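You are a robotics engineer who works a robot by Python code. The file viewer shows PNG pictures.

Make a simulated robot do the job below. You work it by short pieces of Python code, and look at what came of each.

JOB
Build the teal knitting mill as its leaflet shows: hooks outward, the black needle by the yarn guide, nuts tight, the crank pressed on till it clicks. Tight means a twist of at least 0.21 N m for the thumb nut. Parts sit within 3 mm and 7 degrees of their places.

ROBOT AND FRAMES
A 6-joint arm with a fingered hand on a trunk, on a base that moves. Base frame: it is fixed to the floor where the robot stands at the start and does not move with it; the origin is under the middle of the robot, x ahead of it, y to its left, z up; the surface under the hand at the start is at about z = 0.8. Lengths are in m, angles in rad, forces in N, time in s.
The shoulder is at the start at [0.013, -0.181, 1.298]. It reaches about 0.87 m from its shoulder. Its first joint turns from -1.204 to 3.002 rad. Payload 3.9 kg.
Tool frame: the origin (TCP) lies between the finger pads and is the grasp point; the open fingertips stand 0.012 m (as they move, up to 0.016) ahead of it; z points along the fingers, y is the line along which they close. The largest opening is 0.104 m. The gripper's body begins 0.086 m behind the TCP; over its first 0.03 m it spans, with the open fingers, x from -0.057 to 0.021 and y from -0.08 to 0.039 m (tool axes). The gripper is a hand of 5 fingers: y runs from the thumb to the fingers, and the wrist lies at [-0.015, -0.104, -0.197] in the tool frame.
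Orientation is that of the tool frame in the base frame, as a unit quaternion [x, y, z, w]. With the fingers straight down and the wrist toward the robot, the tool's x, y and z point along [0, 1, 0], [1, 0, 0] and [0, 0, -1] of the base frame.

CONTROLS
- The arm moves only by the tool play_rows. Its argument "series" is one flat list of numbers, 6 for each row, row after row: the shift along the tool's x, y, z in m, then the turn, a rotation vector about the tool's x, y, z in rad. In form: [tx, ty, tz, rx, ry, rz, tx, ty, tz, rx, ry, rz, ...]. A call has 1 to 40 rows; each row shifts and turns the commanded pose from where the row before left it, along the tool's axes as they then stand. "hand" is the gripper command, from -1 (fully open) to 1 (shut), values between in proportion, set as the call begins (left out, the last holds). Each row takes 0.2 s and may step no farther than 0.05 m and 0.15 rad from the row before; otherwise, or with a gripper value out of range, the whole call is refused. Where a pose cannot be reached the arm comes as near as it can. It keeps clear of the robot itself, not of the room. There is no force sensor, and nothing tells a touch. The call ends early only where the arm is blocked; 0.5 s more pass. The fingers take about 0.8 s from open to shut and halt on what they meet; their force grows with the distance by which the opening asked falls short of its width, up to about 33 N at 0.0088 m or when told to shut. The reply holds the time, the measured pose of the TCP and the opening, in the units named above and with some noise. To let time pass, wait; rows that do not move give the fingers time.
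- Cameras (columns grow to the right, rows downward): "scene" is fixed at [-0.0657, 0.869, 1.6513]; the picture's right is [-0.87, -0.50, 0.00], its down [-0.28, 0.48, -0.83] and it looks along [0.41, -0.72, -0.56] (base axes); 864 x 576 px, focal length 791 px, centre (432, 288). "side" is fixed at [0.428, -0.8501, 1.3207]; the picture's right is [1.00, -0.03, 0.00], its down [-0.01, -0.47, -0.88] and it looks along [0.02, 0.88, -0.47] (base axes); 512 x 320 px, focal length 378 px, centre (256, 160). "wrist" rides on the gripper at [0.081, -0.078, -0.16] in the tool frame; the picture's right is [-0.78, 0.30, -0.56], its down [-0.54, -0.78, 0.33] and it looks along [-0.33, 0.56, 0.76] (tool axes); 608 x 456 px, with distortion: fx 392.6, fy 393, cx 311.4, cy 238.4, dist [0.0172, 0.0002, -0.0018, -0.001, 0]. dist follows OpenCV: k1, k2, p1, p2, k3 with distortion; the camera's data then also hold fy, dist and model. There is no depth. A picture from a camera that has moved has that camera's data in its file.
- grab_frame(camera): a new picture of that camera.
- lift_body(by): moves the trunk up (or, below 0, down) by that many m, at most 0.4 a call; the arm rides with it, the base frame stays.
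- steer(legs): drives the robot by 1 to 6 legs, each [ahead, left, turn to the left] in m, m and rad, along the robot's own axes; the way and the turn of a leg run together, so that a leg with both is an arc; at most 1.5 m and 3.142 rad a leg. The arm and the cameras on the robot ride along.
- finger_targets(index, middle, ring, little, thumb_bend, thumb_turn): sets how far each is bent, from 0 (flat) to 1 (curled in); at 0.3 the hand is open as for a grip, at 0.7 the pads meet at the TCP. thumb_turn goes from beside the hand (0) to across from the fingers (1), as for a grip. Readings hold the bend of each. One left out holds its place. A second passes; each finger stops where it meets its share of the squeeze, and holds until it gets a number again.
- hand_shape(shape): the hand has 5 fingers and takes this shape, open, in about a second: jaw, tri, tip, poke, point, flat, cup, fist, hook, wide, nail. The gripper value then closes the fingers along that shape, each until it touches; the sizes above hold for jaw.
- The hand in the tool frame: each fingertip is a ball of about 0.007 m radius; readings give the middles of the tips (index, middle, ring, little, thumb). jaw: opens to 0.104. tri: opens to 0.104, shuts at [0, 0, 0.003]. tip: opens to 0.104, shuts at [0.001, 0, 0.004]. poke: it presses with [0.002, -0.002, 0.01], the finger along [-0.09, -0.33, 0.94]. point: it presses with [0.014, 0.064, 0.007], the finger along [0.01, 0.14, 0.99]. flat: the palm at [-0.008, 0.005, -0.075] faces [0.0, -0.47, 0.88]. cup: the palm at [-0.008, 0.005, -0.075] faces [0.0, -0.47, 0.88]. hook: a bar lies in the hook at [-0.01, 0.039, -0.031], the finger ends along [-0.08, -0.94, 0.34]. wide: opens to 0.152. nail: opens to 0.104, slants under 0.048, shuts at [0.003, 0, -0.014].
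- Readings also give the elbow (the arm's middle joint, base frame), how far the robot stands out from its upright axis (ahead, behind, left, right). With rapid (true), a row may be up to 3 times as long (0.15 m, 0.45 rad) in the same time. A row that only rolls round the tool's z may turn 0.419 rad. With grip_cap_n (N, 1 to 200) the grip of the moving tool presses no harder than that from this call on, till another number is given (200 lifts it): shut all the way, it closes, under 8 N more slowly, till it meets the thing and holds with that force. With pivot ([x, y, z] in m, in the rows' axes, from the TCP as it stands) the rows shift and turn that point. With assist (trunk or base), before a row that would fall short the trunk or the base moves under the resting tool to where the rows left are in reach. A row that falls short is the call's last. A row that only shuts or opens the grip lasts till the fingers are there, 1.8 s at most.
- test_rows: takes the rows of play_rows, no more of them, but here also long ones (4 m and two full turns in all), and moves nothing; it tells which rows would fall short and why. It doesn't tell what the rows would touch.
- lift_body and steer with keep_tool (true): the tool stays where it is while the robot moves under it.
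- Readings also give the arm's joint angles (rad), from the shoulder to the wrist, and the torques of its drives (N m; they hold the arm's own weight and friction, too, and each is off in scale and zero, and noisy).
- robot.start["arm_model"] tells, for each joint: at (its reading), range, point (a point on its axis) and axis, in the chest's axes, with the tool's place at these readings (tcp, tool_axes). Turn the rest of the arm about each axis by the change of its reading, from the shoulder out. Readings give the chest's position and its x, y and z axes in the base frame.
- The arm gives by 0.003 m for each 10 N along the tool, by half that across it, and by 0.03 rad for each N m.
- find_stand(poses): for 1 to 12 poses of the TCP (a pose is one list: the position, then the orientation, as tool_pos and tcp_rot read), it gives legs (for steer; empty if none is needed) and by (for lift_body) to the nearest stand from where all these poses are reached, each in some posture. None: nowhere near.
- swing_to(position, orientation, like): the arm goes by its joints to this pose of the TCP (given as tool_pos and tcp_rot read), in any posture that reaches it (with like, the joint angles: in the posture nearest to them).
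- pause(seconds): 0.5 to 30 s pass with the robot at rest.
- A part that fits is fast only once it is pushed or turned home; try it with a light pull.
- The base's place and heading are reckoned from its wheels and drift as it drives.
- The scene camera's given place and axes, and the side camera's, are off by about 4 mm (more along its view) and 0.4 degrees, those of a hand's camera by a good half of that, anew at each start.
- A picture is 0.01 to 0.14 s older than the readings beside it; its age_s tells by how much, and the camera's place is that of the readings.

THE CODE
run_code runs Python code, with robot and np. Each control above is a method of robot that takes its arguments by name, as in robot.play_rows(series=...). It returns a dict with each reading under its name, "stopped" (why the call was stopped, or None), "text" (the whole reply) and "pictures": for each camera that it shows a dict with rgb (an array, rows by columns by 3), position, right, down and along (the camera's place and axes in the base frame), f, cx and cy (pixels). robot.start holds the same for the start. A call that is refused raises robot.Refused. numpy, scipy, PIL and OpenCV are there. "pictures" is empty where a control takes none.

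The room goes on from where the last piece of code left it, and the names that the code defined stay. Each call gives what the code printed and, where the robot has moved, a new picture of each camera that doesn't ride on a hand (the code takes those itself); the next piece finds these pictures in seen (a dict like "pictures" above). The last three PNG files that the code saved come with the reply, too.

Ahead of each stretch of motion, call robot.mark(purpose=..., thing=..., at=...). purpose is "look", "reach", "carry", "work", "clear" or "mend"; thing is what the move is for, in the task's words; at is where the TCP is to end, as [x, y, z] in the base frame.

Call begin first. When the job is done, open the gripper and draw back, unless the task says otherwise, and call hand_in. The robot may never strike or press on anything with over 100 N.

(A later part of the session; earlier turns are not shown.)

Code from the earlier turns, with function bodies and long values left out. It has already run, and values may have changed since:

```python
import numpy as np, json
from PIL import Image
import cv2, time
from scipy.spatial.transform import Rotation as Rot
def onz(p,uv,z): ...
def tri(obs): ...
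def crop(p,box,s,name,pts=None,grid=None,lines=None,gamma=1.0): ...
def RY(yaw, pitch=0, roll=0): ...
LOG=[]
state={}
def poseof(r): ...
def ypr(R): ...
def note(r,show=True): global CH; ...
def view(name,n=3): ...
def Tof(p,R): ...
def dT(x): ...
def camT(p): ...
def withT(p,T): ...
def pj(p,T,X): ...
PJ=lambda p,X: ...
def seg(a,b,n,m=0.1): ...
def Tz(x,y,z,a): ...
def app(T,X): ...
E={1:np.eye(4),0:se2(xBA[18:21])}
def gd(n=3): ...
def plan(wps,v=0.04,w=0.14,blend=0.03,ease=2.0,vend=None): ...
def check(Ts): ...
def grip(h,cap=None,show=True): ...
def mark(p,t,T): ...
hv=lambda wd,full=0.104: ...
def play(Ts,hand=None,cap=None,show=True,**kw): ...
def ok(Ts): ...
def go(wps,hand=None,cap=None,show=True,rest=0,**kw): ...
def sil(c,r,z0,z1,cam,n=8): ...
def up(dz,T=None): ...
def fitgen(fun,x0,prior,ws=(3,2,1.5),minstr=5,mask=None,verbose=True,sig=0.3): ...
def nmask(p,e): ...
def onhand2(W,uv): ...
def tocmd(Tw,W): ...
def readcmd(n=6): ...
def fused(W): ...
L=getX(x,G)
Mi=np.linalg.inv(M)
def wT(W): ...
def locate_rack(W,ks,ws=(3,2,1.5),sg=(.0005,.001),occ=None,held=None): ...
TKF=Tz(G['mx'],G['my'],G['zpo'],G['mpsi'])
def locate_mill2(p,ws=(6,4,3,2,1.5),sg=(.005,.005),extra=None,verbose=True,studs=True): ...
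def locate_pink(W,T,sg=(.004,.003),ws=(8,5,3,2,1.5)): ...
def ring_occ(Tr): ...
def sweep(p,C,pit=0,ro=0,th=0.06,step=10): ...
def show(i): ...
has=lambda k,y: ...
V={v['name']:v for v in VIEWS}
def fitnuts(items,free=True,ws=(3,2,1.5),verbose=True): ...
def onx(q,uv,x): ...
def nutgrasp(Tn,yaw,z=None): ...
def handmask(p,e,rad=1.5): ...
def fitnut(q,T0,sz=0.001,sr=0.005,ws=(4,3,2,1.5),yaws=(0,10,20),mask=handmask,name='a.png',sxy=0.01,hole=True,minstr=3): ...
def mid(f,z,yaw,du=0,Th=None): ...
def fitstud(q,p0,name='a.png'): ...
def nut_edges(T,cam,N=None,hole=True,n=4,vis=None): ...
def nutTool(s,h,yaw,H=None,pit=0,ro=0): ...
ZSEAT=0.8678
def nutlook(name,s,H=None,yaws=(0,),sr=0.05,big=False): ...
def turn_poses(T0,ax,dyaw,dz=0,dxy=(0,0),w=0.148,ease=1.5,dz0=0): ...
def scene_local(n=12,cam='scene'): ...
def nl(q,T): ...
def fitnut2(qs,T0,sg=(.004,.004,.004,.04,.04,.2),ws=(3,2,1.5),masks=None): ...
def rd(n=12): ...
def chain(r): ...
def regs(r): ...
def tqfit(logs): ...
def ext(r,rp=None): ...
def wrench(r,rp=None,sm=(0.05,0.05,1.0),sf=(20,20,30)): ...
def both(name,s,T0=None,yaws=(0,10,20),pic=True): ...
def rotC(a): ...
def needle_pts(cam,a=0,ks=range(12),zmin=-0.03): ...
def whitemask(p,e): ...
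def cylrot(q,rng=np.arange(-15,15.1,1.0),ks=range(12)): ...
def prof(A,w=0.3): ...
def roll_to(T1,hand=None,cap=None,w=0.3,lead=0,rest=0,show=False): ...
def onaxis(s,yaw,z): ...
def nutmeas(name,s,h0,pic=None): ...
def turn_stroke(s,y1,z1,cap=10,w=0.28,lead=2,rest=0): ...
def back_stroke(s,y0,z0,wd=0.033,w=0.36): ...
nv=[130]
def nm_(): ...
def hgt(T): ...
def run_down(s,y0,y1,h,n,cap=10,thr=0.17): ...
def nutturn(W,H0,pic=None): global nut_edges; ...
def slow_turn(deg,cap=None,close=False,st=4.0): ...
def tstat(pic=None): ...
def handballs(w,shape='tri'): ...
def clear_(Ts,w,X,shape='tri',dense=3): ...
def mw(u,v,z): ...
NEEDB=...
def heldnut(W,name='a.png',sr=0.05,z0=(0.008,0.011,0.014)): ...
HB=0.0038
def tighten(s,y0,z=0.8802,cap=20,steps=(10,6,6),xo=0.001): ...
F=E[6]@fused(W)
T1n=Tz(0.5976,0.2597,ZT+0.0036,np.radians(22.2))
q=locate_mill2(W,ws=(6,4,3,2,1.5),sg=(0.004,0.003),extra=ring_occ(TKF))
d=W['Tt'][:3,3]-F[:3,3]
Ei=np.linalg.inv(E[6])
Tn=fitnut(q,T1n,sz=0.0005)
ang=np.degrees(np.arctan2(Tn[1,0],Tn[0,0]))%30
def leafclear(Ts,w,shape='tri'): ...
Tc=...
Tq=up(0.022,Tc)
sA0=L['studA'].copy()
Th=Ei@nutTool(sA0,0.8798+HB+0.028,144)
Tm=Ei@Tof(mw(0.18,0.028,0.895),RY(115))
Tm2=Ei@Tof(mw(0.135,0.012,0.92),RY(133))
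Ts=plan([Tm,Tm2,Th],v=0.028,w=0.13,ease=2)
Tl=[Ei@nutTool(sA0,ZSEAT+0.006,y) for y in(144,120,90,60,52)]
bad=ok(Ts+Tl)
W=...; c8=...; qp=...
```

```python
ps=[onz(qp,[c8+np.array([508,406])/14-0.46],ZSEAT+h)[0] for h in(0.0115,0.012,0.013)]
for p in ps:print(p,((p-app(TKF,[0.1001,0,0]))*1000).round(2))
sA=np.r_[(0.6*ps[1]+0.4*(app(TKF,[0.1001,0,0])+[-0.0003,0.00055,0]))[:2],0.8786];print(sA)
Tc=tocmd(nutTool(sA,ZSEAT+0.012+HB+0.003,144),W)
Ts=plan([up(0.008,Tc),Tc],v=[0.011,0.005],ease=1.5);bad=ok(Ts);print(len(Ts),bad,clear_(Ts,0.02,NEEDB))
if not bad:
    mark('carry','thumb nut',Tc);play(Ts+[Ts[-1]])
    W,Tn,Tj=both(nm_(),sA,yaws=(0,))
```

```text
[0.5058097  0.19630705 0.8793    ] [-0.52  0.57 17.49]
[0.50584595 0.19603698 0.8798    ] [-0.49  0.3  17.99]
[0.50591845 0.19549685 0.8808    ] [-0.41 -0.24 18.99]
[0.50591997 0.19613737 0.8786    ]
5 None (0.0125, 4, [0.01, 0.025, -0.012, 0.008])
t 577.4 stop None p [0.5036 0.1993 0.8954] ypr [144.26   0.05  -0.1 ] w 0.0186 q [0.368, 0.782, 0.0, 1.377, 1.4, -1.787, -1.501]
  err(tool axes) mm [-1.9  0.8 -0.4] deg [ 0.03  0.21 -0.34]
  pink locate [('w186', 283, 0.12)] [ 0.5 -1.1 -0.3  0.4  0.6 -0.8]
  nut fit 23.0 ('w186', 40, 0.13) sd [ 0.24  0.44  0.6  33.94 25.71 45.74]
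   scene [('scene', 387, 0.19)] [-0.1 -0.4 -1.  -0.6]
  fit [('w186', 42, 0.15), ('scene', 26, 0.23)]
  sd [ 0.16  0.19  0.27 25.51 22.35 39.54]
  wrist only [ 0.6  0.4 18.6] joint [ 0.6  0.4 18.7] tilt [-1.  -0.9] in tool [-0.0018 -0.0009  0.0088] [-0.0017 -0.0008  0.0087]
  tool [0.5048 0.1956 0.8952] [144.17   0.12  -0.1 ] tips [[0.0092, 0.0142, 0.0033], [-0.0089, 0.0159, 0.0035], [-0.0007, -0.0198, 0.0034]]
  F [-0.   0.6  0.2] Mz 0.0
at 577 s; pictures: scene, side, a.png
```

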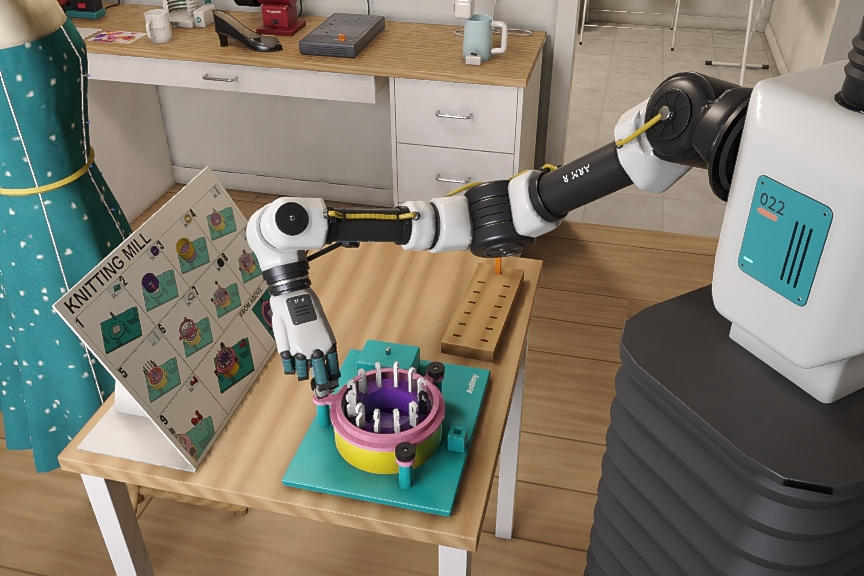

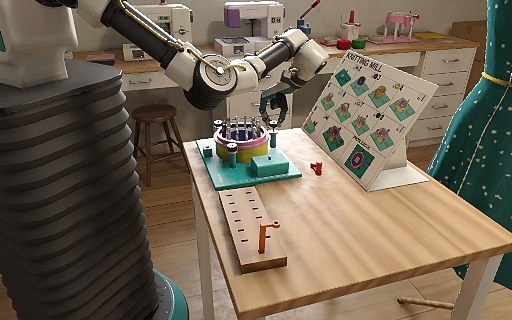

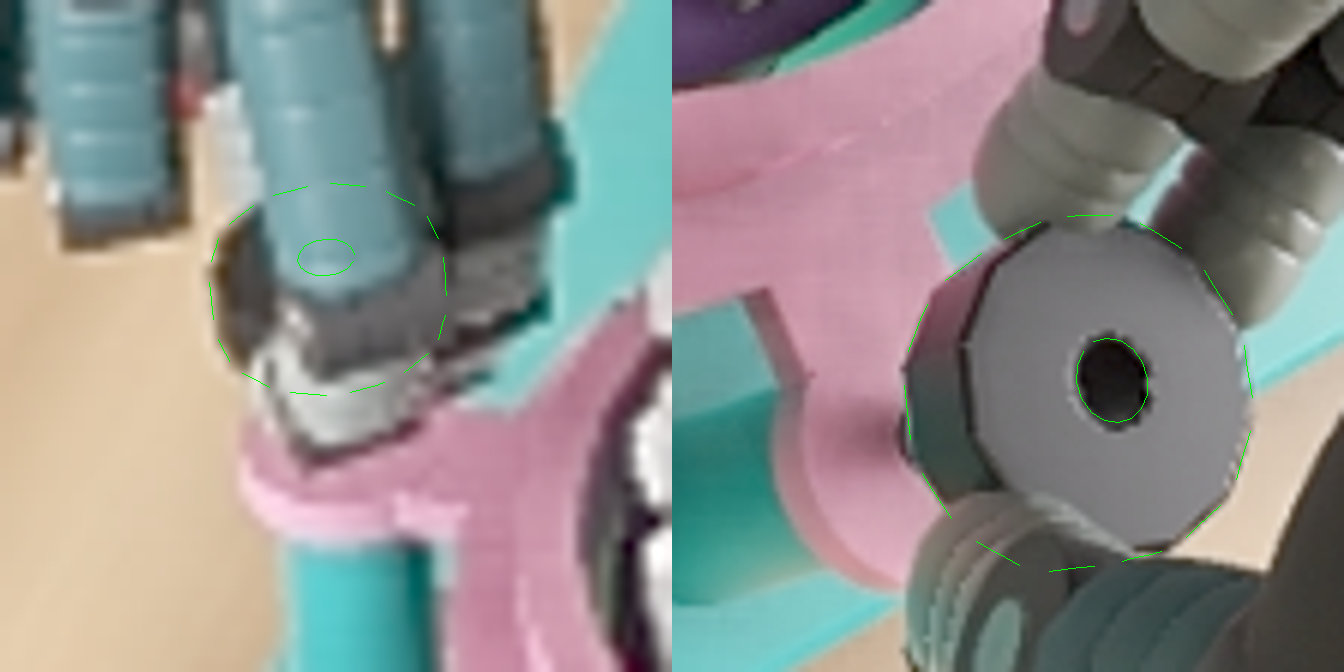

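```python
HN=np.linalg.inv(W['Tt'])@Tj
Tc=up(-0.0062);Tc[:2,3]+=(-0.0007,-0.0005);Tm=up(0.0046,Tc)
mark('carry','thumb nut',up(-0.0053,Tc));go([Tm,Tc],v=[0.0011,0.0015],ease=1)
x=wrench(LOG[-1])[0];print(x.round(2))
if x[2]<3.0:
    go([up(-0.0053)],v=0.0018,ease=1)
W,Tn,Tj=both(nm_(),sA,yaws=(0,))
```

```text
t 578.9 stop None p [0.5018 0.1966 0.888 ] ypr [144.26   0.05  -0.1 ] w 0.0178 q [0.363, 0.777, 0.0, 1.368, 1.391, -1.78, -1.511]
  err(tool axes) mm [0.5 0.4 0.8] deg [ 0.03  0.21 -0.34]
[ 0.03  0.45  0.52  0.   -0.01 -0.02]
t 579.9 stop None p [0.5035 0.1976 0.8847] ypr [144.26   0.05  -0.1 ] w 0.0168 q [0.365, 0.768, 0.0, 1.356, 1.379, -1.778, -1.524]
  err(tool axes) mm [-1.3 -0.4 -1.2] deg [ 0.03  0.21 -0.34]
  pink locate [('w187', 276, 0.12)] [-0.4 -0.2 -0.3  0.1  1.3 -0.7]
  nut fit 20.0 ('w187', 40, 0.2) sd [ 0.27  0.45  0.62 36.63 27.46 45.03]
   scene [('scene', 365, 0.2)] [-0.2 -0.4 -0.7 -0.3]
  fit [('w187', 41, 0.23), ('scene', 26, 0.16)]
  sd [ 0.15  0.18  0.24 26.85 23.31 39.28]
  wrist only [-0.1  0.6  8. ] joint [-0.1  0.4  8.2] tilt [ 0.2 -0.1] in tool [-0.0019 -0.0005  0.0089] [-0.0017 -0.0005  0.0086]
  tool [0.5044 0.1954 0.8847] [144.18   0.13  -0.04] tips [[0.0093, 0.0131, 0.0034], [-0.0089, 0.0159, 0.0035], [-0.0004, -0.0195, 0.003]]
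  F [0.5 0.  3.9] Mz -0.04
at 580 s; pictures: scene, side, a.png
```

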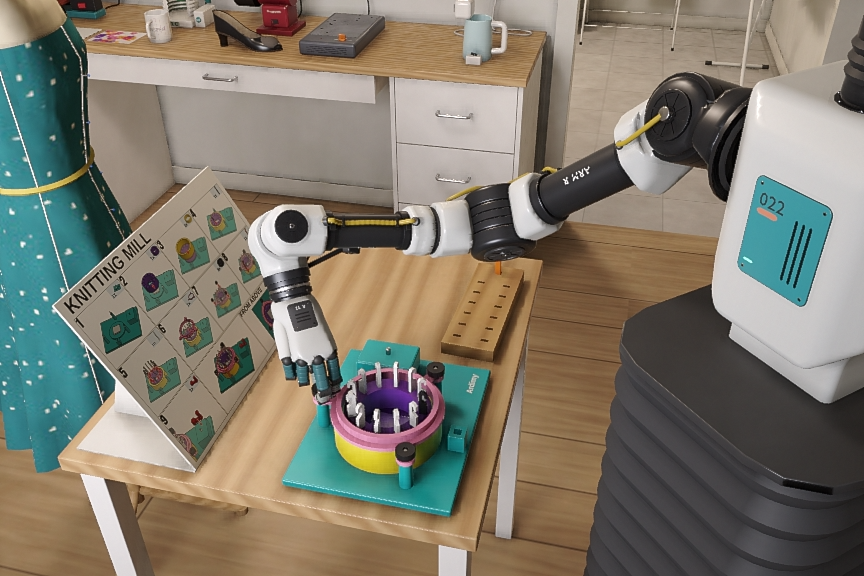

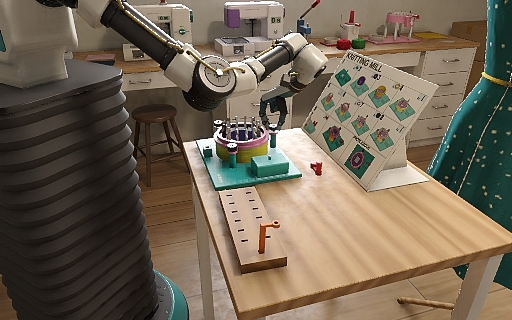

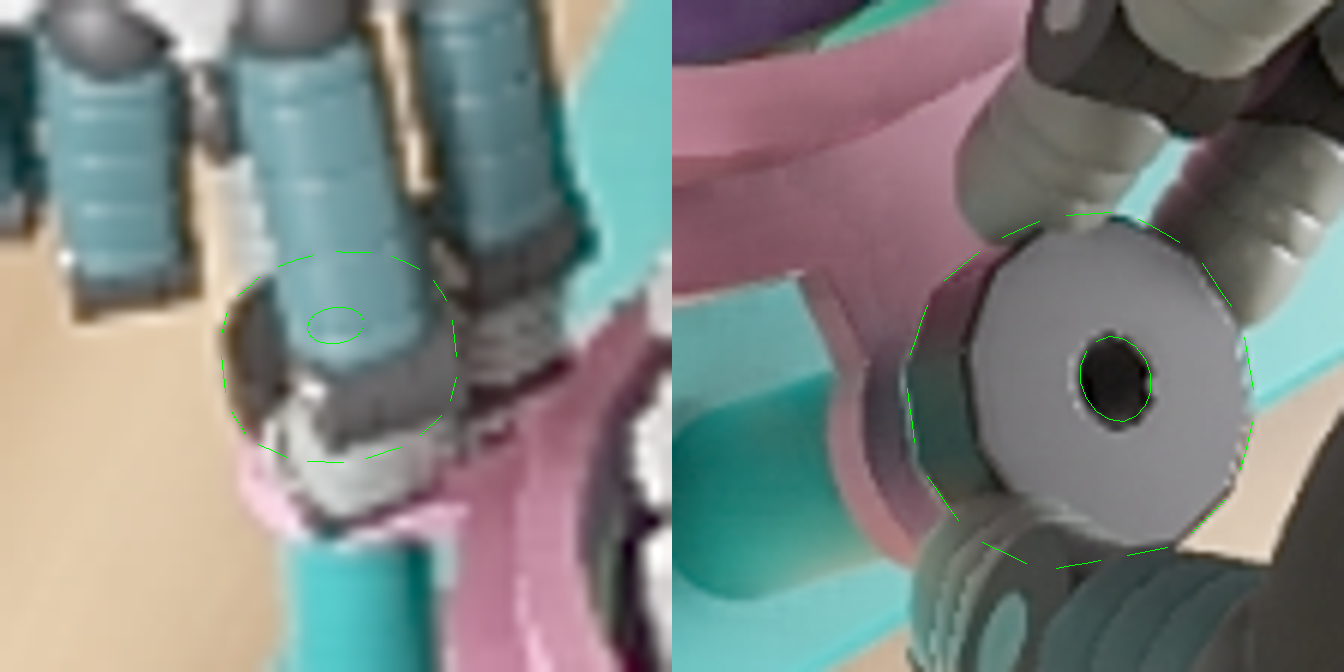

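```python
E[6]=Tz(0.0006,-0.0003,0,0)@E[6];Ei=np.linalg.inv(E[6])
state['cmd']=Tof(state['cmd'][:3,3],readcmd()[0][:3,:3])
Ts=turn_poses(state['cmd'],(-0.0017,-0.0006,0.009),-90,dz=-0.0003,w=0.148);bad=ok(Ts);print(len(Ts),bad,check(Ts),clear_(Ts,0.02,NEEDB),ypr(Ts[-1][:3,:3]))
print(clear_([onaxis(sA,y,0.8805) for y in(144,120,80,53)],0.033,NEEDB))
if not bad:
    mark('work','thumb nut',Ts[-1]);play(Ts);print(wrench(LOG[-1])[0].round(2))
    hA,mz=run_down(sA,144,53,0.0077,2)
    crop(V['w%d'%nv[0]],(130,200,430,456),4,'b.png',gamma=0.75)
```

```text
13 None (np.float64(0.0001), np.float64(0.28), np.float64(0.22), array([-0.22,  0.87,  0.  ,  1.94,  0.58, -0.98,  0.42])) (0.0112, 12, [0.0, -0.029, -0.025, 0.011]) [53.92  0.02 -0.3 ]
(0.0122, 0, [0.01, 0.035, -0.031, 0.008])
t 582.8 stop None p [0.5017 0.1983 0.8839] ypr [53.78 -0.22 -0.29] w 0.0171 q [-0.222, 0.867, 0.0, 1.948, 0.574, -0.988, 0.428]
  err(tool axes) mm [ 0.3 -1.6 -0.7] deg [-0.24  0.    0.14]
[ 3.99  1.3  -0.79 -0.    0.01  0.12]
w188 t 584.8 h 8.09 turn 11.0 in tool [0.3 0.1 9.7] yaw 144.24 F [0.1 0.5 0.8] Mz 0.03 lag -0.1 [[8.9, 24.5, 3.9], [-8.4, 22.4, 4.1], [-0.2, -24.5, 2.6]]
   end: F [ 1.  -1.2 -2. ] Mz 0.1 [[8.8, 15.9, 3.9], [-9.8, 15.6, 4.0], [0.4, -17.6, 2.3]]
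w189 t 589.7 h 7.74 turn 13.9 in tool [0.2 0.1 9.7] yaw 144.22 F [-0.1  0.4 -0.3] Mz -0.06 lag -0.21 [[7.8, 24.0, 4.1], [-9.4, 24.2, 4.2], [0.3, -24.9, 3.0]]
   end: F [ 4.1 -0.5 -1.4] Mz -0.01 [[8.8, 16.1, 4.1], [-8.0, 14.6, 2.6], [0.3, -18.7, 2.9]]
at 593 s; pictures: scene, side, b.png
```

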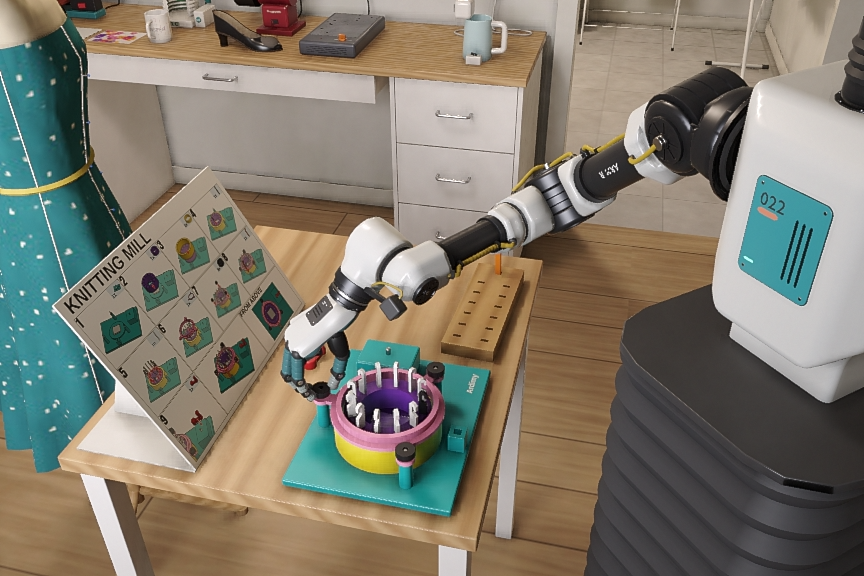

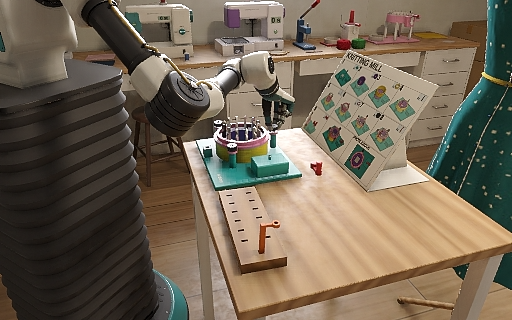

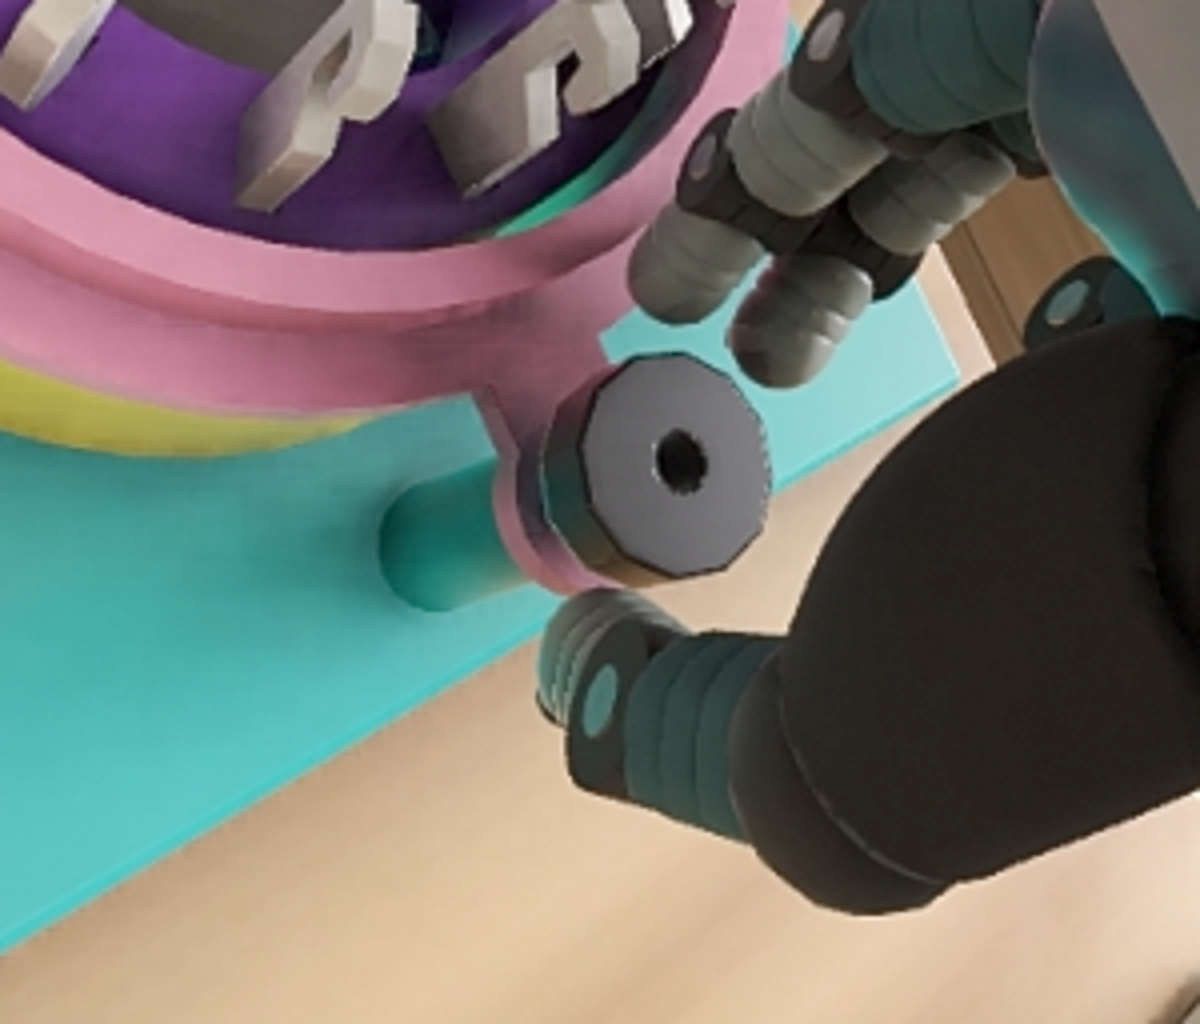

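```python
def run_down2(s,y0,y1,h,n0,n,cap0=13,cap1=20,thr=0.19):
    for i in range(n):
        z=max(ZSEAT+h+0.008,0.8806);firm=i>=n0;xo=Tz(0.0008,0,0,0)
        T1=onaxis(s,y0,z)@xo;mark('work','thumb nut',T1);roll_to(T1,hand=hv(0.033),w=0.36,lead=1);T=nutmeas(nm_(),s,h);h=0.25*hgt(T)+0.75*(h-0.00024)
        T1=state['cmd']@Tz(0,0,0.001,np.radians(y0-y1));mark('work','thumb nut',T1);roll_to(T1,hand=1,cap=cap1 if firm else cap0,w=0.28,lead=3);x=wrench(LOG[-1])[0];f=np.array(state['r']['fingertips'])
        print('   end: F',x[:3].round(1),'Mz',x[5].round(2),'yaw',ypr(poseof(state['r'])[1])[0],(f[[0,1,4]]*1000).round(1).tolist())
        if x[5]>thr or np.linalg.norm(x[:3])>11 or f[4,0]<-0.0045:break
    return h,x[5]
hA,mz=run_down2(sA,144,53,0.0072,11,18)
tstat('a.png')
```

```text
w190 t 594.6 h 7.65 turn 18.7 in tool [-0.1 -0.4  8.6] yaw 144.27 F [0.4 0.5 0.6] Mz 0.0 lag -0.21 [[9.3, 24.6, 4.2], [-8.8, 23.1, 3.8], [0.5, -25.0, 4.0]]
   end: F [ 3.   1.8 -2. ] Mz -0.04 yaw 53.06 [[7.8, 17.3, 4.2], [-8.9, 14.9, 3.9], [-0.9, -18.7, 2.3]]
w191 t 599.4 h 7.52 turn 29.8 in tool [-0.6 -0.   9.2] yaw 144.5 F [0.3 0.5 0.8] Mz 0.03 lag -0.46 [[9.1, 23.0, 3.5], [-7.9, 24.5, 4.5], [0.2, -25.1, 2.9]]
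   end: F [ 3.2  0.8 -2.3] Mz 0.08 yaw 53.42 [[8.5, 15.8, 3.8], [-8.1, 15.7, 3.3], [-0.8, -17.8, 1.8]]
w192 t 604.1 h 7.14 turn 2.9 in tool [-0.6 -0.2  8.8] yaw 144.52 F [0.3 0.4 1. ] Mz 0.04 lag -0.46 [[9.0, 24.2, 4.0], [-9.1, 24.6, 3.3], [0.4, -23.6, 2.9]]
   end: F [ 0.8 -0.9  0.4] Mz 0.02 yaw 53.17 [[8.5, 16.5, 4.4], [-9.9, 16.1, 4.3], [-1.3, -18.4, 2.6]]
w193 t 608.8 h 6.92 turn 4.1 in tool [-0.3 -0.2  9.4] yaw 144.43 F [0.3 0.8 0.7] Mz 0.04 lag -0.36 [[9.3, 23.3, 4.3], [-9.0, 24.4, 3.5], [-0.1, -24.0, 2.9]]
   end: F [ 0.8  2.6 -0.4] Mz 0.07 yaw 53.17 [[9.7, 14.9, 3.5], [-8.7, 14.5, 4.0], [-1.5, -18.7, 3.1]]
w194 t 613.9 h 6.59 turn 5.9 in tool [-0.   0.3  9.6] yaw 144.35 F [0.3 0.  1.9] Mz 0.08 lag -0.21 [[8.6, 24.0, 4.2], [-9.0, 23.5, 4.1], [0.3, -24.8, 2.4]]
   end: F [ 2.3  2.  -2.4] Mz -0.0 yaw 53.28 [[7.9, 15.7, 3.0], [-9.0, 15.1, 4.0], [-1.0, -18.1, 2.9]]
w195 t 618.8 h 6.29 turn 6.1 in tool [-0.3  0.3  9.8] yaw 144.13 F [0.2 0.  1.6] Mz -0.02 lag 0.05 [[9.6, 22.4, 4.3], [-8.5, 22.7, 4.1], [-1.2, -23.9, 3.1]]
   end: F [ 2.  -0.5  0.8] Mz 0.07 yaw 53.17 [[9.1, 14.6, 3.3], [-8.6, 14.9, 4.8], [-1.3, -19.1, 1.8]]
w196 t 623.5 h 6.11 turn 7.5 in tool [-0.4 -0.  10. ] yaw 144.35 F [0.  0.3 1.5] Mz -0.01 lag -0.21 [[9.9, 22.8, 4.3], [-8.8, 23.3, 3.7], [-1.3, -24.6, 1.7]]
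   end: F [0.5 0.1 1.2] Mz -0.04 yaw 53.38 [[8.1, 15.6, 3.6], [-9.7, 14.8, 3.5], [-1.0, -17.4, 3.7]]
w197 t 629.2 h 6.06 turn 9.4 in tool [0.3 0.6 8.9] yaw 144.3 F [0.  0.3 0.5] Mz -0.06 lag -0.21 [[9.1, 24.6, 3.7], [-7.6, 23.3, 5.0], [0.4, -25.3, 2.5]]
   end: F [-0.2 -2.9 -1. ] Mz 0.0 yaw 53.64 [[8.8, 16.7, 4.3], [-9.3, 15.7, 4.4], [0.2, -18.1, 3.1]]
w198 t 635.1 h 5.67 turn 6.2 in tool [-0.1  0.1  9. ] yaw 144.28 F [-0.2 -0.2  0.1] Mz -0.01 lag -0.21 [[8.4, 22.8, 3.8], [-7.6, 24.1, 3.5], [-0.1, -24.8, 3.2]]
   end: F [ 1.3  1.5 -1.4] Mz 0.04 yaw 53.53 [[8.5, 16.8, 3.9], [-9.2, 15.9, 3.1], [-0.3, -18.3, 3.5]]
w199 t 640.0 h 5.37 turn 5.5 in tool [-0.2 -0.4  9.4] yaw 144.67 F [ 0.1  0.4 -0.1] Mz 0.01 lag -0.46 [[9.1, 24.2, 3.9], [-8.9, 23.9, 4.0], [0.6, -25.1, 3.8]]
   end: F [ 3.1  1.8 -2.4] Mz -0.01 yaw 53.17 [[8.5, 15.1, 3.7], [-8.1, 14.4, 3.4], [-1.0, -19.6, 3.1]]
w200 t 644.9 h 5.09 turn 7.4 in tool [-0.1  0.5 10.2] yaw 144.44 F [0.2 0.4 0.8] Mz 0.04 lag -0.46 [[9.2, 23.7, 3.7], [-7.7, 24.2, 4.1], [-0.2, -25.0, 3.1]]
   end: F [ 3.7  0.4 -0.7] Mz 0.07 yaw 53.27 [[8.4, 17.0, 2.3], [-9.1, 16.0, 4.6], [-0.6, -18.6, 2.9]]
w201 t 649.8 h 4.89 turn 5.1 in tool [-0.1  0.3 10.4] yaw 144.38 F [-0.1  0.   1.4] Mz 0.01 lag -0.36 [[10.4, 23.2, 3.0], [-8.6, 23.0, 4.0], [0.3, -24.1, 2.3]]
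   end: F [-2.   4.1 -2.8] Mz 0.04 yaw 53.17 [[10.0, 13.1, 3.8], [-8.9, 14.6, 3.6], [0.6, -17.7, 2.7]]
w202 t 654.8 h 4.74 turn 17.3 in tool [-0.7  0.2 10.8] yaw 144.76 F [-0.1  0.2  1.8] Mz -0.05 lag -0.72 [[7.7, 23.7, 4.3], [-8.8, 22.9, 4.3], [0.3, -23.4, 3.2]]
   end: F [-0.8  0.   1.4] Mz -0.02 yaw 53.53 [[8.6, 14.9, 4.3], [-9.0, 16.0, 3.7], [-0.1, -18.8, 2.6]]
w203 t 659.9 h 4.58 turn 17.2 in tool [ 0.2  0.3 10.8] yaw 144.46 F [0.3 0.4 0.6] Mz 0.02 lag -0.36 [[7.3, 24.9, 3.8], [-7.7, 23.9, 4.0], [0.2, -25.0, 2.7]]
   end: F [-1.1 -0.9  0.4] Mz 0.04 yaw 53.64 [[9.0, 15.7, 3.3], [-9.4, 16.0, 3.4], [-1.0, -16.8, 2.5]]
w204 t 664.6 h 4.36 turn 2.1 in tool [ 0.2  0.3 11. ] yaw 144.43 F [ 0.1 -0.   2. ] Mz 0.11 lag -0.36 [[8.6, 23.8, 3.8], [-8.6, 24.1, 3.6], [-0.3, -24.9, 2.5]]
   end: F [-0.5  1.4  0.9] Mz 0.36 yaw 53.78 [[10.0, 13.4, 3.7], [-9.0, 16.2, 4.9], [-8.4, -15.5, 1.5]]
w205 t 667.3 yaw 53.78 nut 10.4 [-0.8  0.2 10.7] F [-0.5  1.4  0.9] Mz 0.36 lag -0.73 [[10.0, 13.4, 3.7], [-9.0, 16.2, 4.9], [-8.4, -15.5, 1.5]]
at 667 s; pictures: scene, side, a.png
```

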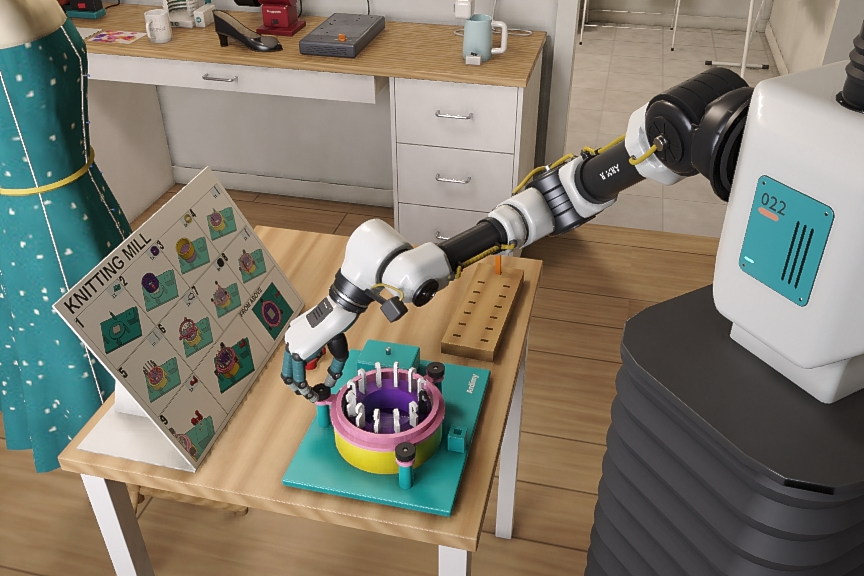

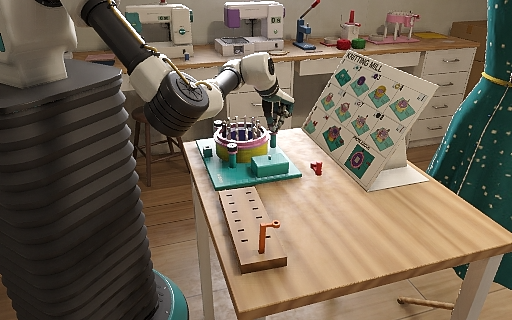

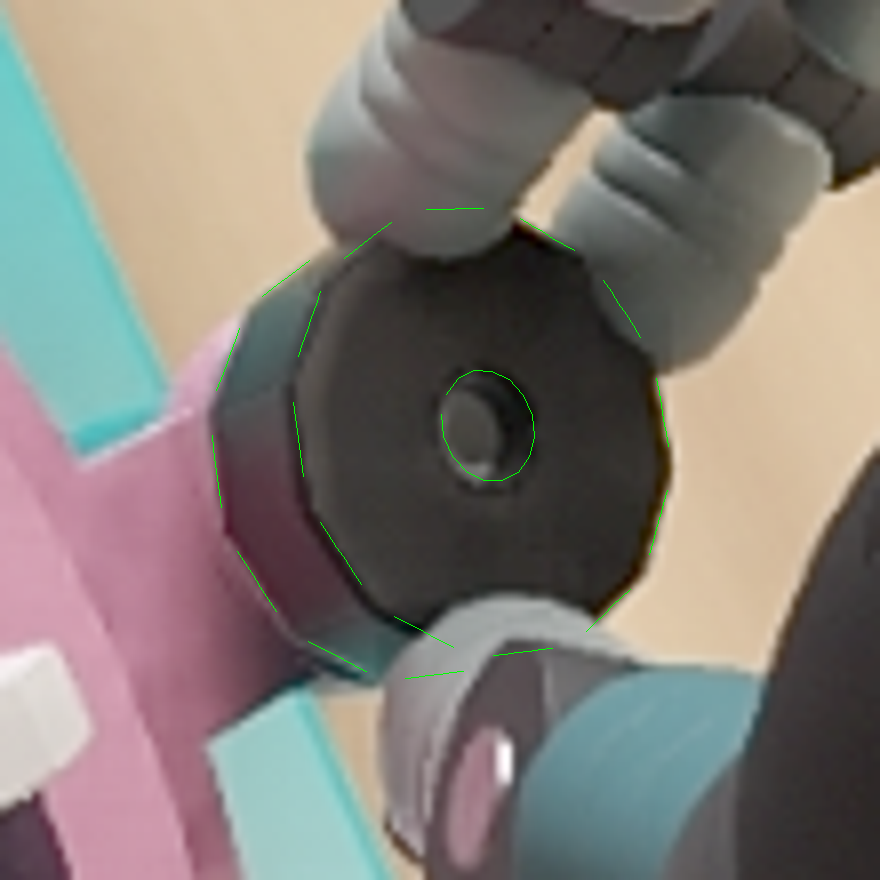

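```python
r=note(robot.pause(seconds=0.5),False);tstat()
```

```text
w206 t 667.8 yaw 53.89 nut 10.3 [ 0.5  0.7 10.4] F [ 2.6 -0.4 -0.2] Mz 0.38 lag -0.84 [[8.8, 14.8, 3.7], [-9.4, 14.1, 3.8], [-7.0, -15.8, 1.8]]
at 668 s; pictures: scene, side
```

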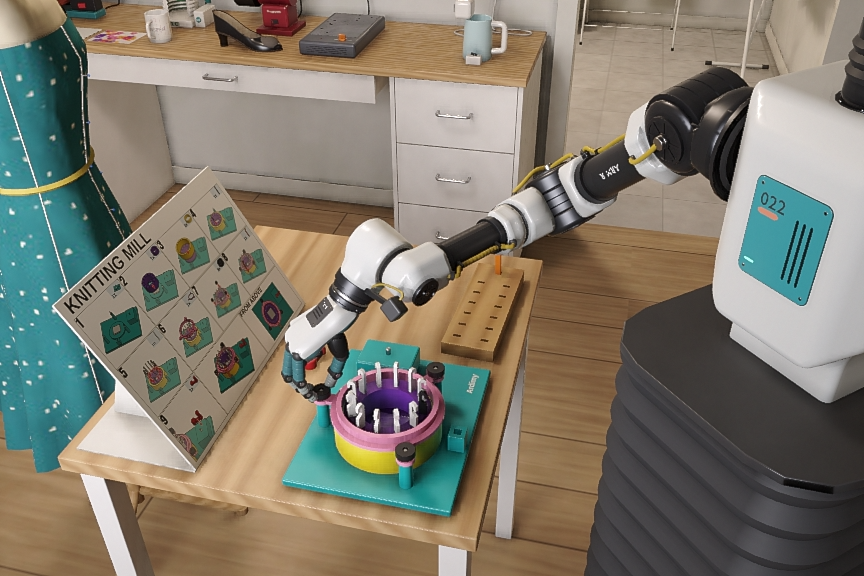

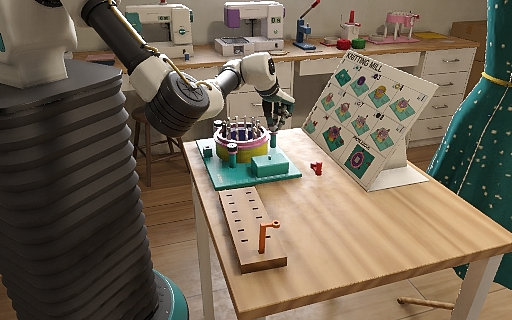

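```python
W=V['w154'];qg=locate_rack(W,[],sg=(.004,.002),ws=(8,5,3,2));print(W['Tt'][:3,3])
crop(W,(120,250,260,440),6,'a.png',grid=10)
gv=[]
for nm,W_ in V.items():
    if nm[1:].isdigit():
        q_=withT(W_,wT(W_));X=np.array([mw(-.085,-.452,.825),mw(-.085,-.452,.889),mw(-.057,-.453,.889)]);u=PJ(q_,X);d=X[1]-q_['position']
        if (u>8).all() and (u[:,0]<600).all() and (u[:,1]<448).all() and not onhand2(W_,u).any() and d@q_['along']>0:gv.append((round(np.linalg.norm(d),2),nm,round(np.degrees(np.arctan2(d[1],d[0])))))
gv.sort();print(gv[:20])
out=Image.new('RGB',(1350,900))
for i,(dd,nm,az) in enumerate([g for g in gv if g[1] not in('w154','w155')][:6]):
    W_=V[nm];q_=withT(W_,wT(W_));u=PJ(q_,mw(-.075,-.452,.865))[0];out.paste(crop(W_,(u[0]-75,u[1]-75,u[0]+75,u[1]+75),3,'b.png'),(450*(i%3),450*(i//3)))
out.save('b.png')
D=gd(16);c=PJ(D,mw(-.075,-.452,.858))[0];crop(D,(c[0]-25,c[1]-25,c[0]+25,c[1]+25),16,'c.png',grid=10)
```

```text
rack locate [('w154', 18, 0.18)] [ 1.7  3.1  4.6 -0.1 -0.1  0.1]
[ 0.48038756 -0.35282072  0.82917245]
[(np.float64(0.11), 'w154', -94), (np.float64(0.11), 'w155', -82), (np.float64(0.2), 'w48', -102), (np.float64(0.22), 'w47', -101), (np.float64(0.23), 'w55', -97), (np.float64(0.24), 'w54', -96), (np.float64(0.25), 'w60', -93), (np.float64(0.26), 'w33', -106), (np.float64(0.26), 'w59', -93), (np.float64(0.27), 'w32', -105), (np.float64(0.29), 'w24', -102), (np.float64(0.29), 'w25', -102), (np.float64(0.31), 'w23', -101), (np.float64(0.34), 'w26', -102), (np.float64(0.39), 'w0', -42), (np.float64(0.49), 'w176', -87), (np.float64(0.5), 'w181', -84), (np.float64(0.57), 'w65', -84), (np.float64(0.61), 'w63', -97), (np.float64(0.61), 'w64', -97)]
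at 668 s; pictures: a.png, b.png, c.png
```

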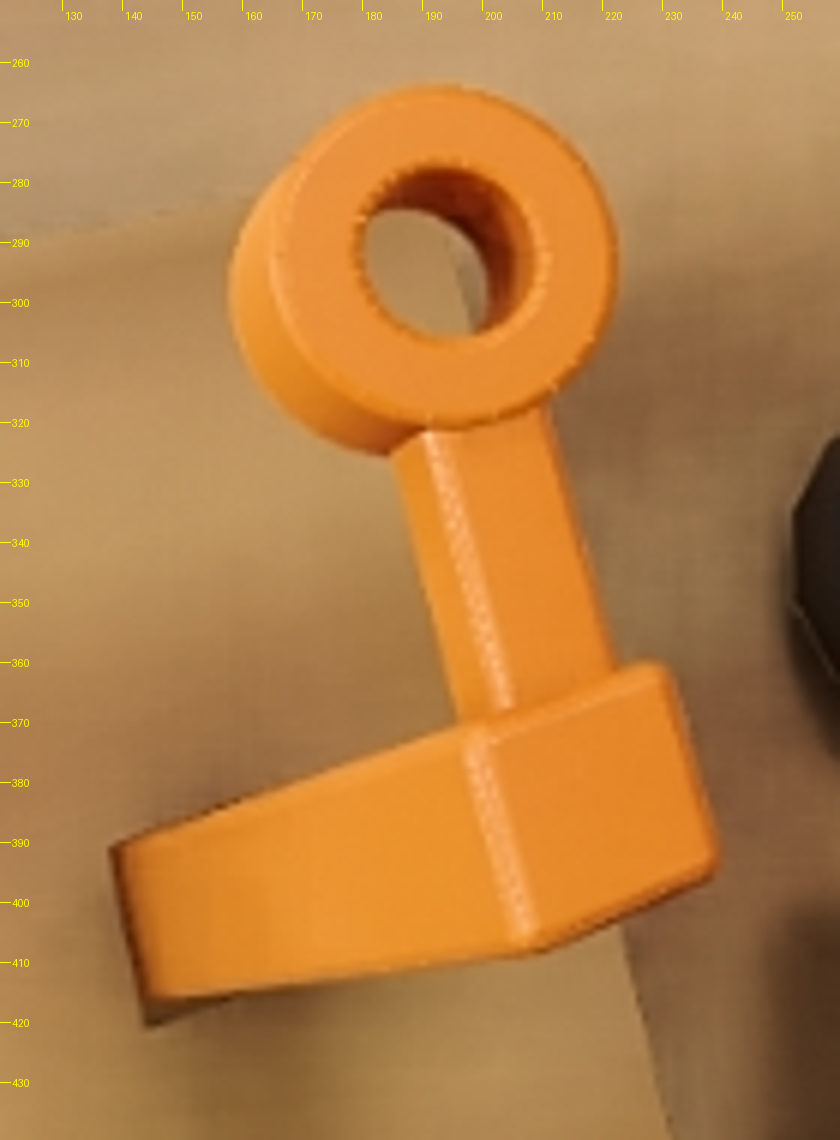

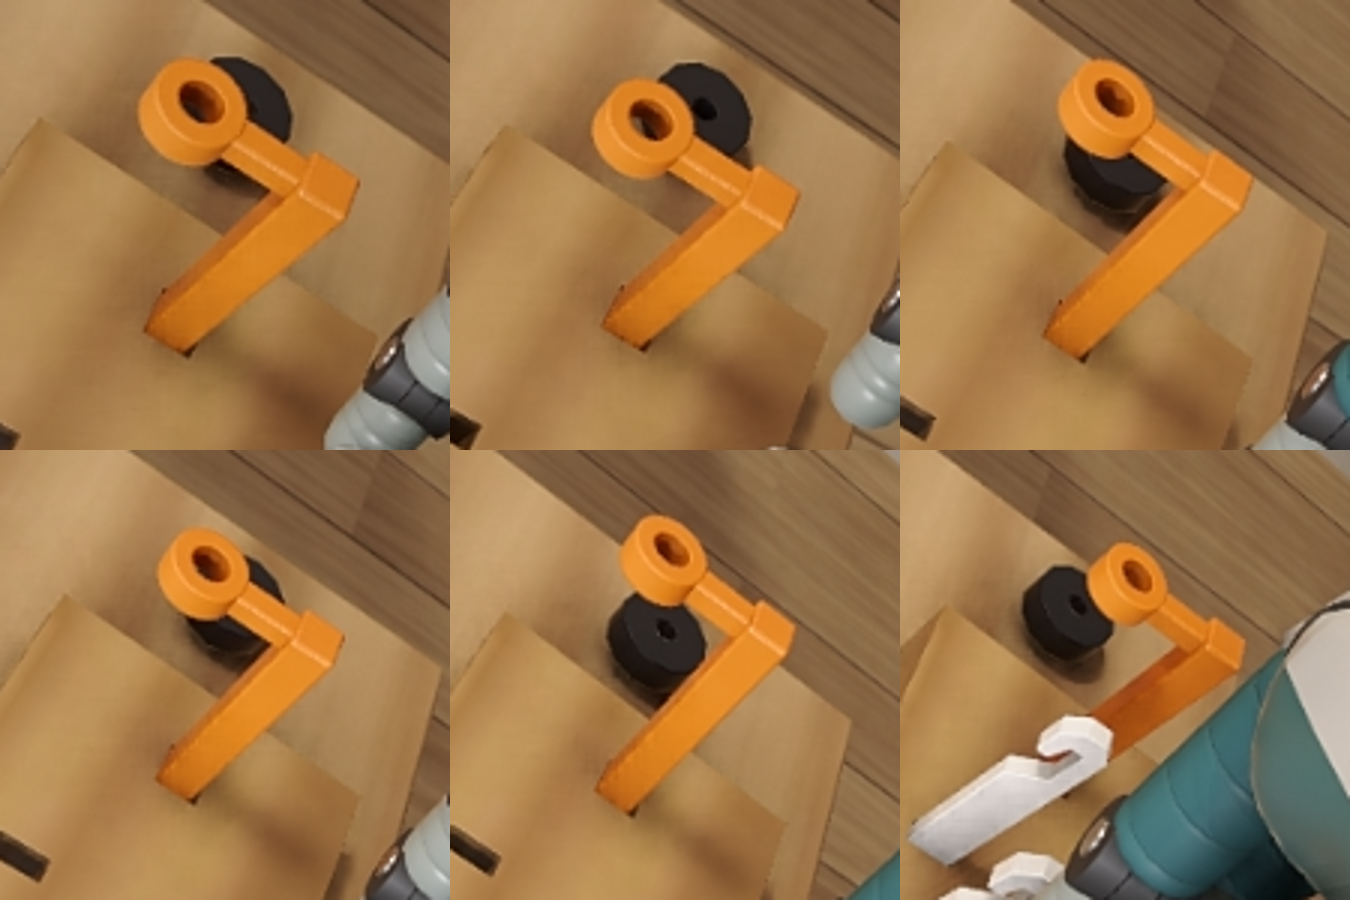

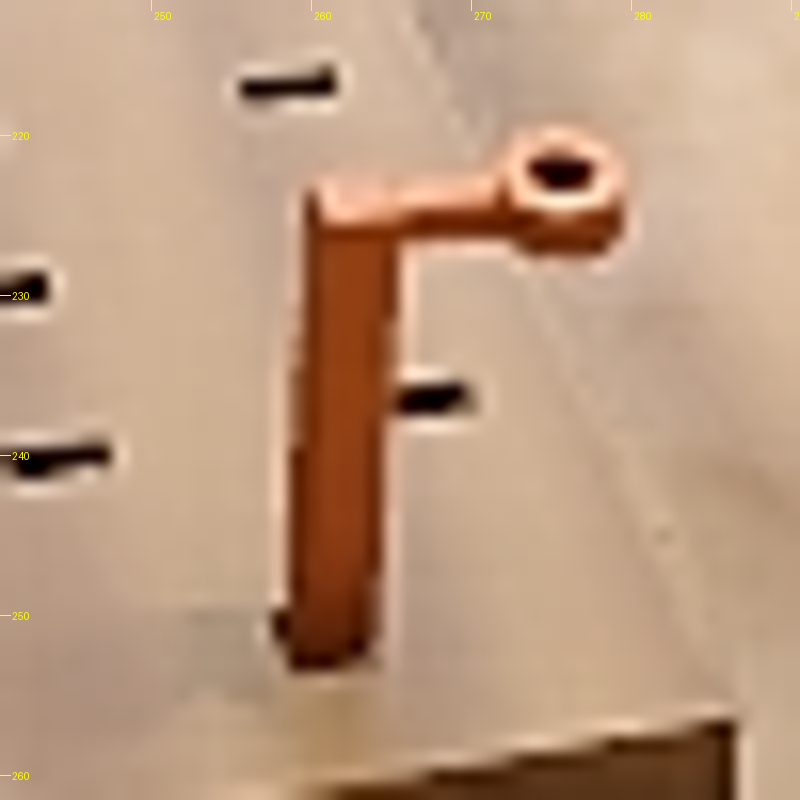

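```python
GD=dict(a=0.005,b=0.003,za0=0.0005,za1=0.0065,Le=0.028,ro=0.009,ri=0.0045,ze0=-0.0005,ze1=0.008)
def guide_solid(P,g,Lp=0.09,m=0.0003):
    x,y,z=P[...,0],P[...,1],P[...,2];r=np.hypot(x-g['Le'],y)
    return ((np.abs(x)<g['a']-m)&(np.abs(y)<g['a']-m)&(z<-m)&(z>-Lp))|((x>0)&(x<g['Le']-g['ri']-.001)&(np.abs(y)<g['b']-m)&(z<-g['za0']-m)&(z>-g['za1']+m))|((r<g['ro']-m)&(r>g['ri']+m)&(z<-g['ze0']-m)&(z>-g['ze1']+m))
def guide_model(g,c,Lv=0.06,bottom=False,bev=0.0007):
    """edges in the guide's frame for a camera at c (guide frame); crease edges get a low weight"""
    a=g['a'];o=[];w=[];sx=np.sign(c[0]);sy=np.sign(c[1]);vx=abs(c[0])>a;vy=abs(c[1])>a
    def inset(n1,n2,d):
        # a rounded edge's outline lies inside the sharp edge
        t=np.cross(n1,n2);d=d-t*(d@t);n=np.cross(t,d);n/=np.linalg.norm(n);k=abs(n@n1)+abs(n@n2)
        if n@(n1+n2)<0:n=-n
        return -n*bev*(k-1)
    def edge(p,q,n1,n2,n):
        n1=np.array(n1,float);n2=np.array(n2,float);d=c-(np.array(p)+q)/2;f1=d@n1>0;f2=d@n2>0
        sil_=f1!=f2;off=inset(n1,n2,d) if sil_ else 0
        o.append(seg(p,q,n,0.12)+off);w.append(1.0 if sil_ else 0.0)
    for x in(-1,1):
        for y in(-1,1):edge((x*a,y*a,-Lv),(x*a,y*a,0),(x,0,0),(0,y,0),26)
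        edge((x*a,-a,0),(x*a,a,0),(x,0,0),(0,0,1),6);edge((-a,x*a,0),(a,x*a,0),(0,x,0),(0,0,1),6)
        for z,nz in((-g['za0'],1),(-g['za1'],-1)):edge((a,x*g['b'],z),(g['Le']-g['ro'],x*g['b'],z),(0,x,0),(0,0,nz),8)
        if bottom:edge((x*a,-a,-Lv),(x*a,a,-Lv),(x,0,0),(0,0,-1),6);edge((-a,x*a,-Lv),(a,x*a,-Lv),(0,x,0),(0,0,-1),6)
    w=[np.full(len(e),k) for e,k in zip(o,w)]
    an=np.radians(np.arange(0,360,10));N=np.c_[np.cos(an),np.sin(an),0*an];ce=np.array([g['Le'],0,0]);fr=N@(c-ce)>g['ro']
    for z,vis in((-g['ze0'],~fr),(-g['ze1'],fr)):
        P_=ce+N*g['ro']+[0,0,z];nz=np.array([0,0,1. if z==-g['ze0'] else -1.]);o.append(P_+np.array([inset(n,nz,c-p) for n,p in zip(N,P_)])*vis[:,None]);w.append(vis*1.0)
    o.append(ce+N*g['ri']+[0,0,-g['ze0']]);w.append(np.full(36,0.5))
    for e in sil(ce,g['ro'],-g['ze1'],-g['ze0'],c,5):o.append(e);w.append(np.ones(5))
    return o,np.concatenate(w)
def guide_vis(g,c,Lv=0.06,bottom=False):
    o,w=guide_model(g,c,Lv,bottom);X=np.concatenate(o);dv=c-X;dv/=np.linalg.norm(dv,axis=1)[:,None];t=np.r_[-np.linspace(0.002,0.09,60),np.linspace(0.002,0.05,40)]
    hid=guide_solid(X[:,None]+t[None,:,None]*dv[:,None],g,Lv,0.0004)
    h=hid.any(1);k=np.cumsum([0]+[len(e) for e in o]);i=len(o)-3;h[k[i]:k[i+1]]=hid[k[i]:k[i+1],60:].any(1)
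    return w*~h
def orangemask(p,e):
    a=p['rgb'].astype(float);m=((a[...,0]>a[...,1]*1.45)&(a[...,1]>a[...,2]*1.6)&(a[...,0]>70)&(a[...,0]>a[...,2]*3.0)).astype(np.uint8);m=cv2.dilate(m,np.ones((5,5),np.uint8))
    ij=np.clip(np.round(e).astype(int),0,[m.shape[1]-1,m.shape[0]-1]);return (m[ij[:,1],ij[:,0]]>0)
def glines(q,T,g=None,Lv=0.06,bottom=False):
    g=g or GD;c=app(np.linalg.inv(T),np.array(q['position']));return PJ(q,app(T,np.concatenate(guide_model(g,c,Lv,bottom)[0])))[guide_vis(g,c,Lv,bottom)>0]
del V['w154']['Tt'];F=E[5]@fused(V['w154']);V['w154']['Tt']=Tz(0.0034,-0.0001,0,0)@F
qs=[withT(V[n],wT(V[n])) for n in('w154','w48','w47','w55','w54','w60','w59')];D['name']='side';qs.append(D)
pt=tri([(qs[0],(217.5,383)),(qs[1],(PJ(qs[1],mw(-.075,-.452,.865))[0]-75+np.array([327,183])/3)),(D,(262.5,224.3))]);print(pt)
pe=tri([(qs[0],(194,291.7)),(D,(275.5,222.3)),(qs[1],(PJ(qs[1],mw(-.075,-.452,.865))[0]-75+np.array([200,101])/3))]);print(pe)
pb=onz(qs[0],[(141,405)],0.8236)[0];print(pb,np.linalg.norm(pe[0]-pt[0]),np.degrees(np.arctan2(*(pe[0]-pt[0])[[1,0]])))
```

```text
(array([ 0.4543165 , -0.2887541 ,  0.88977362]), [array([ 2.9, -0.3]), array([0.2, 2.2]), array([ 0.5, -0.1])])
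(array([ 0.47873966, -0.28291504,  0.88941512]), [array([ 1.4, -0.7]), array([ 0.4, -0.1]), array([0.8, 2. ])])
[ 0.45018227 -0.28375009  0.8236    ] 0.02511401474900613 13.445814564517983
at 668 s; pictures: none, as the robot has not moved
```

```python
GD.update(Le=0.025,ro=0.008,ri=0.004)
def fitguide(qs,T0,free=(),sg=(.003,.003,.002,.04,.04,.06),ws=(4,3,2,1.5),camfree=0,Lv=0.06,bottom=False,mask=None,piv=None,verbose=True):
    nq=len(qs);keys=list(free);pv=np.eye(4) if piv is None else Tof(piv,np.eye(3));pvi=np.linalg.inv(pv)
    vis=[guide_vis(GD,app(np.linalg.inv(T0),np.array(q['position'])),Lv,bottom) for q in qs]
    def par(x):
        g=dict(GD)
        for i,k in enumerate(keys):g[k]=GD[k]+x[6+i]
        return T0@pv@dT(x[:6])@pvi,g
    def f(x):
        T,g=par(x);o=[]
        for i,(q,w) in enumerate(zip(qs,vis)):
            Tc=camT(q).copy()
            if camfree:Tc[:3,3]+=x[6+len(keys)+3*i:9+len(keys)+3*i]
            es,_=guide_model(g,app(np.linalg.inv(T),Tc[:3,3]),Lv,bottom);o.append((q,[pj(q,Tc,app(T,e)) for e in es],w))
        return o
    s=np.r_[sg,[0.0015]*len(keys),[camfree]*(3*nq if camfree else 0)]
    mk=(lambda p,e:orangemask(p,e)&nmask(p,e)) if mask is None else mask
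    x=fitgen(f,np.zeros(len(s)),lambda x:x/s,ws=ws,mask=mk,verbose=verbose,minstr=3);T,g=par(x);state['gp']=[np.concatenate(l[1])[l[2]>0] for l in f(x)];state['gx']=x
    return T,g
T0=Tof(pt[0],Rot.from_euler('ZYX',[13,2.0,2.0],degrees=True).as_matrix())
TG,g=fitguide(qs,T0,free=list(GD),camfree=0.0008,ws=(5,3,2));GD.update(g)
TG,g=fitguide(qs,TG,free=list(GD),camfree=0.0008,ws=(3,2,1.5));GD.update(g)
print({k:round(v*1000,2) for k,v in GD.items()},TG[:3,3],Rot.from_matrix(TG[:3,:3]).as_euler('ZYX',degrees=True));print((state['gx'][6+len(GD):].reshape(-1,3)*1000).round(1))
crop(qs[0],(120,250,260,440),6,'a.png',pts=state['gp'][0])
u=PJ(qs[1],mw(-.075,-.452,.865))[0];crop(qs[1],(u[0]-60,u[1]-65,u[0]+60,u[1]+55),8,'b.png',pts=state['gp'][1])
```

```text
fit [('w154', 145, 0.27), ('w48', 151, 0.11), ('w47', 149, 0.11), ('w55', 152, 0.14), ('w54', 153, 0.13), ('w60', 154, 0.17), ('w59', 156, 0.14), ('side', 121, 0.12)]
  fit [('w154', 148, 0.17), ('w48', 151, 0.12), ('w47', 151, 0.13), ('w55', 152, 0.13), ('w54', 154, 0.13), ('w60', 151, 0.17), ('w59', 154, 0.14), ('side', 123, 0.13)]
{'a': np.float64(4.82), 'b': np.float64(2.86), 'za0': np.float64(1.05), 'za1': np.float64(6.99), 'Le': np.float64(24.74), 'ro': np.float64(8.01), 'ri': np.float64(3.94), 'ze0': np.float64(0.36), 'ze1': np.float64(7.98)} [ 0.45461682 -0.28783052  0.89185246] [11.89016369  2.54776774 -0.38891491]
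[[ 0.2 -0.1  0.4]
 [-0.7 -0.8 -1.2]
 [ 0.2 -0.1  0.2]
 [-0.8 -0.1 -0.7]
 [ 0.2  0.2  0.4]
 [ 0.   0.3  0. ]
 [ 0.3  0.5  0.4]
 [ 0.7  0.2  0.4]]
at 668 s; pictures: a.png, b.png
```

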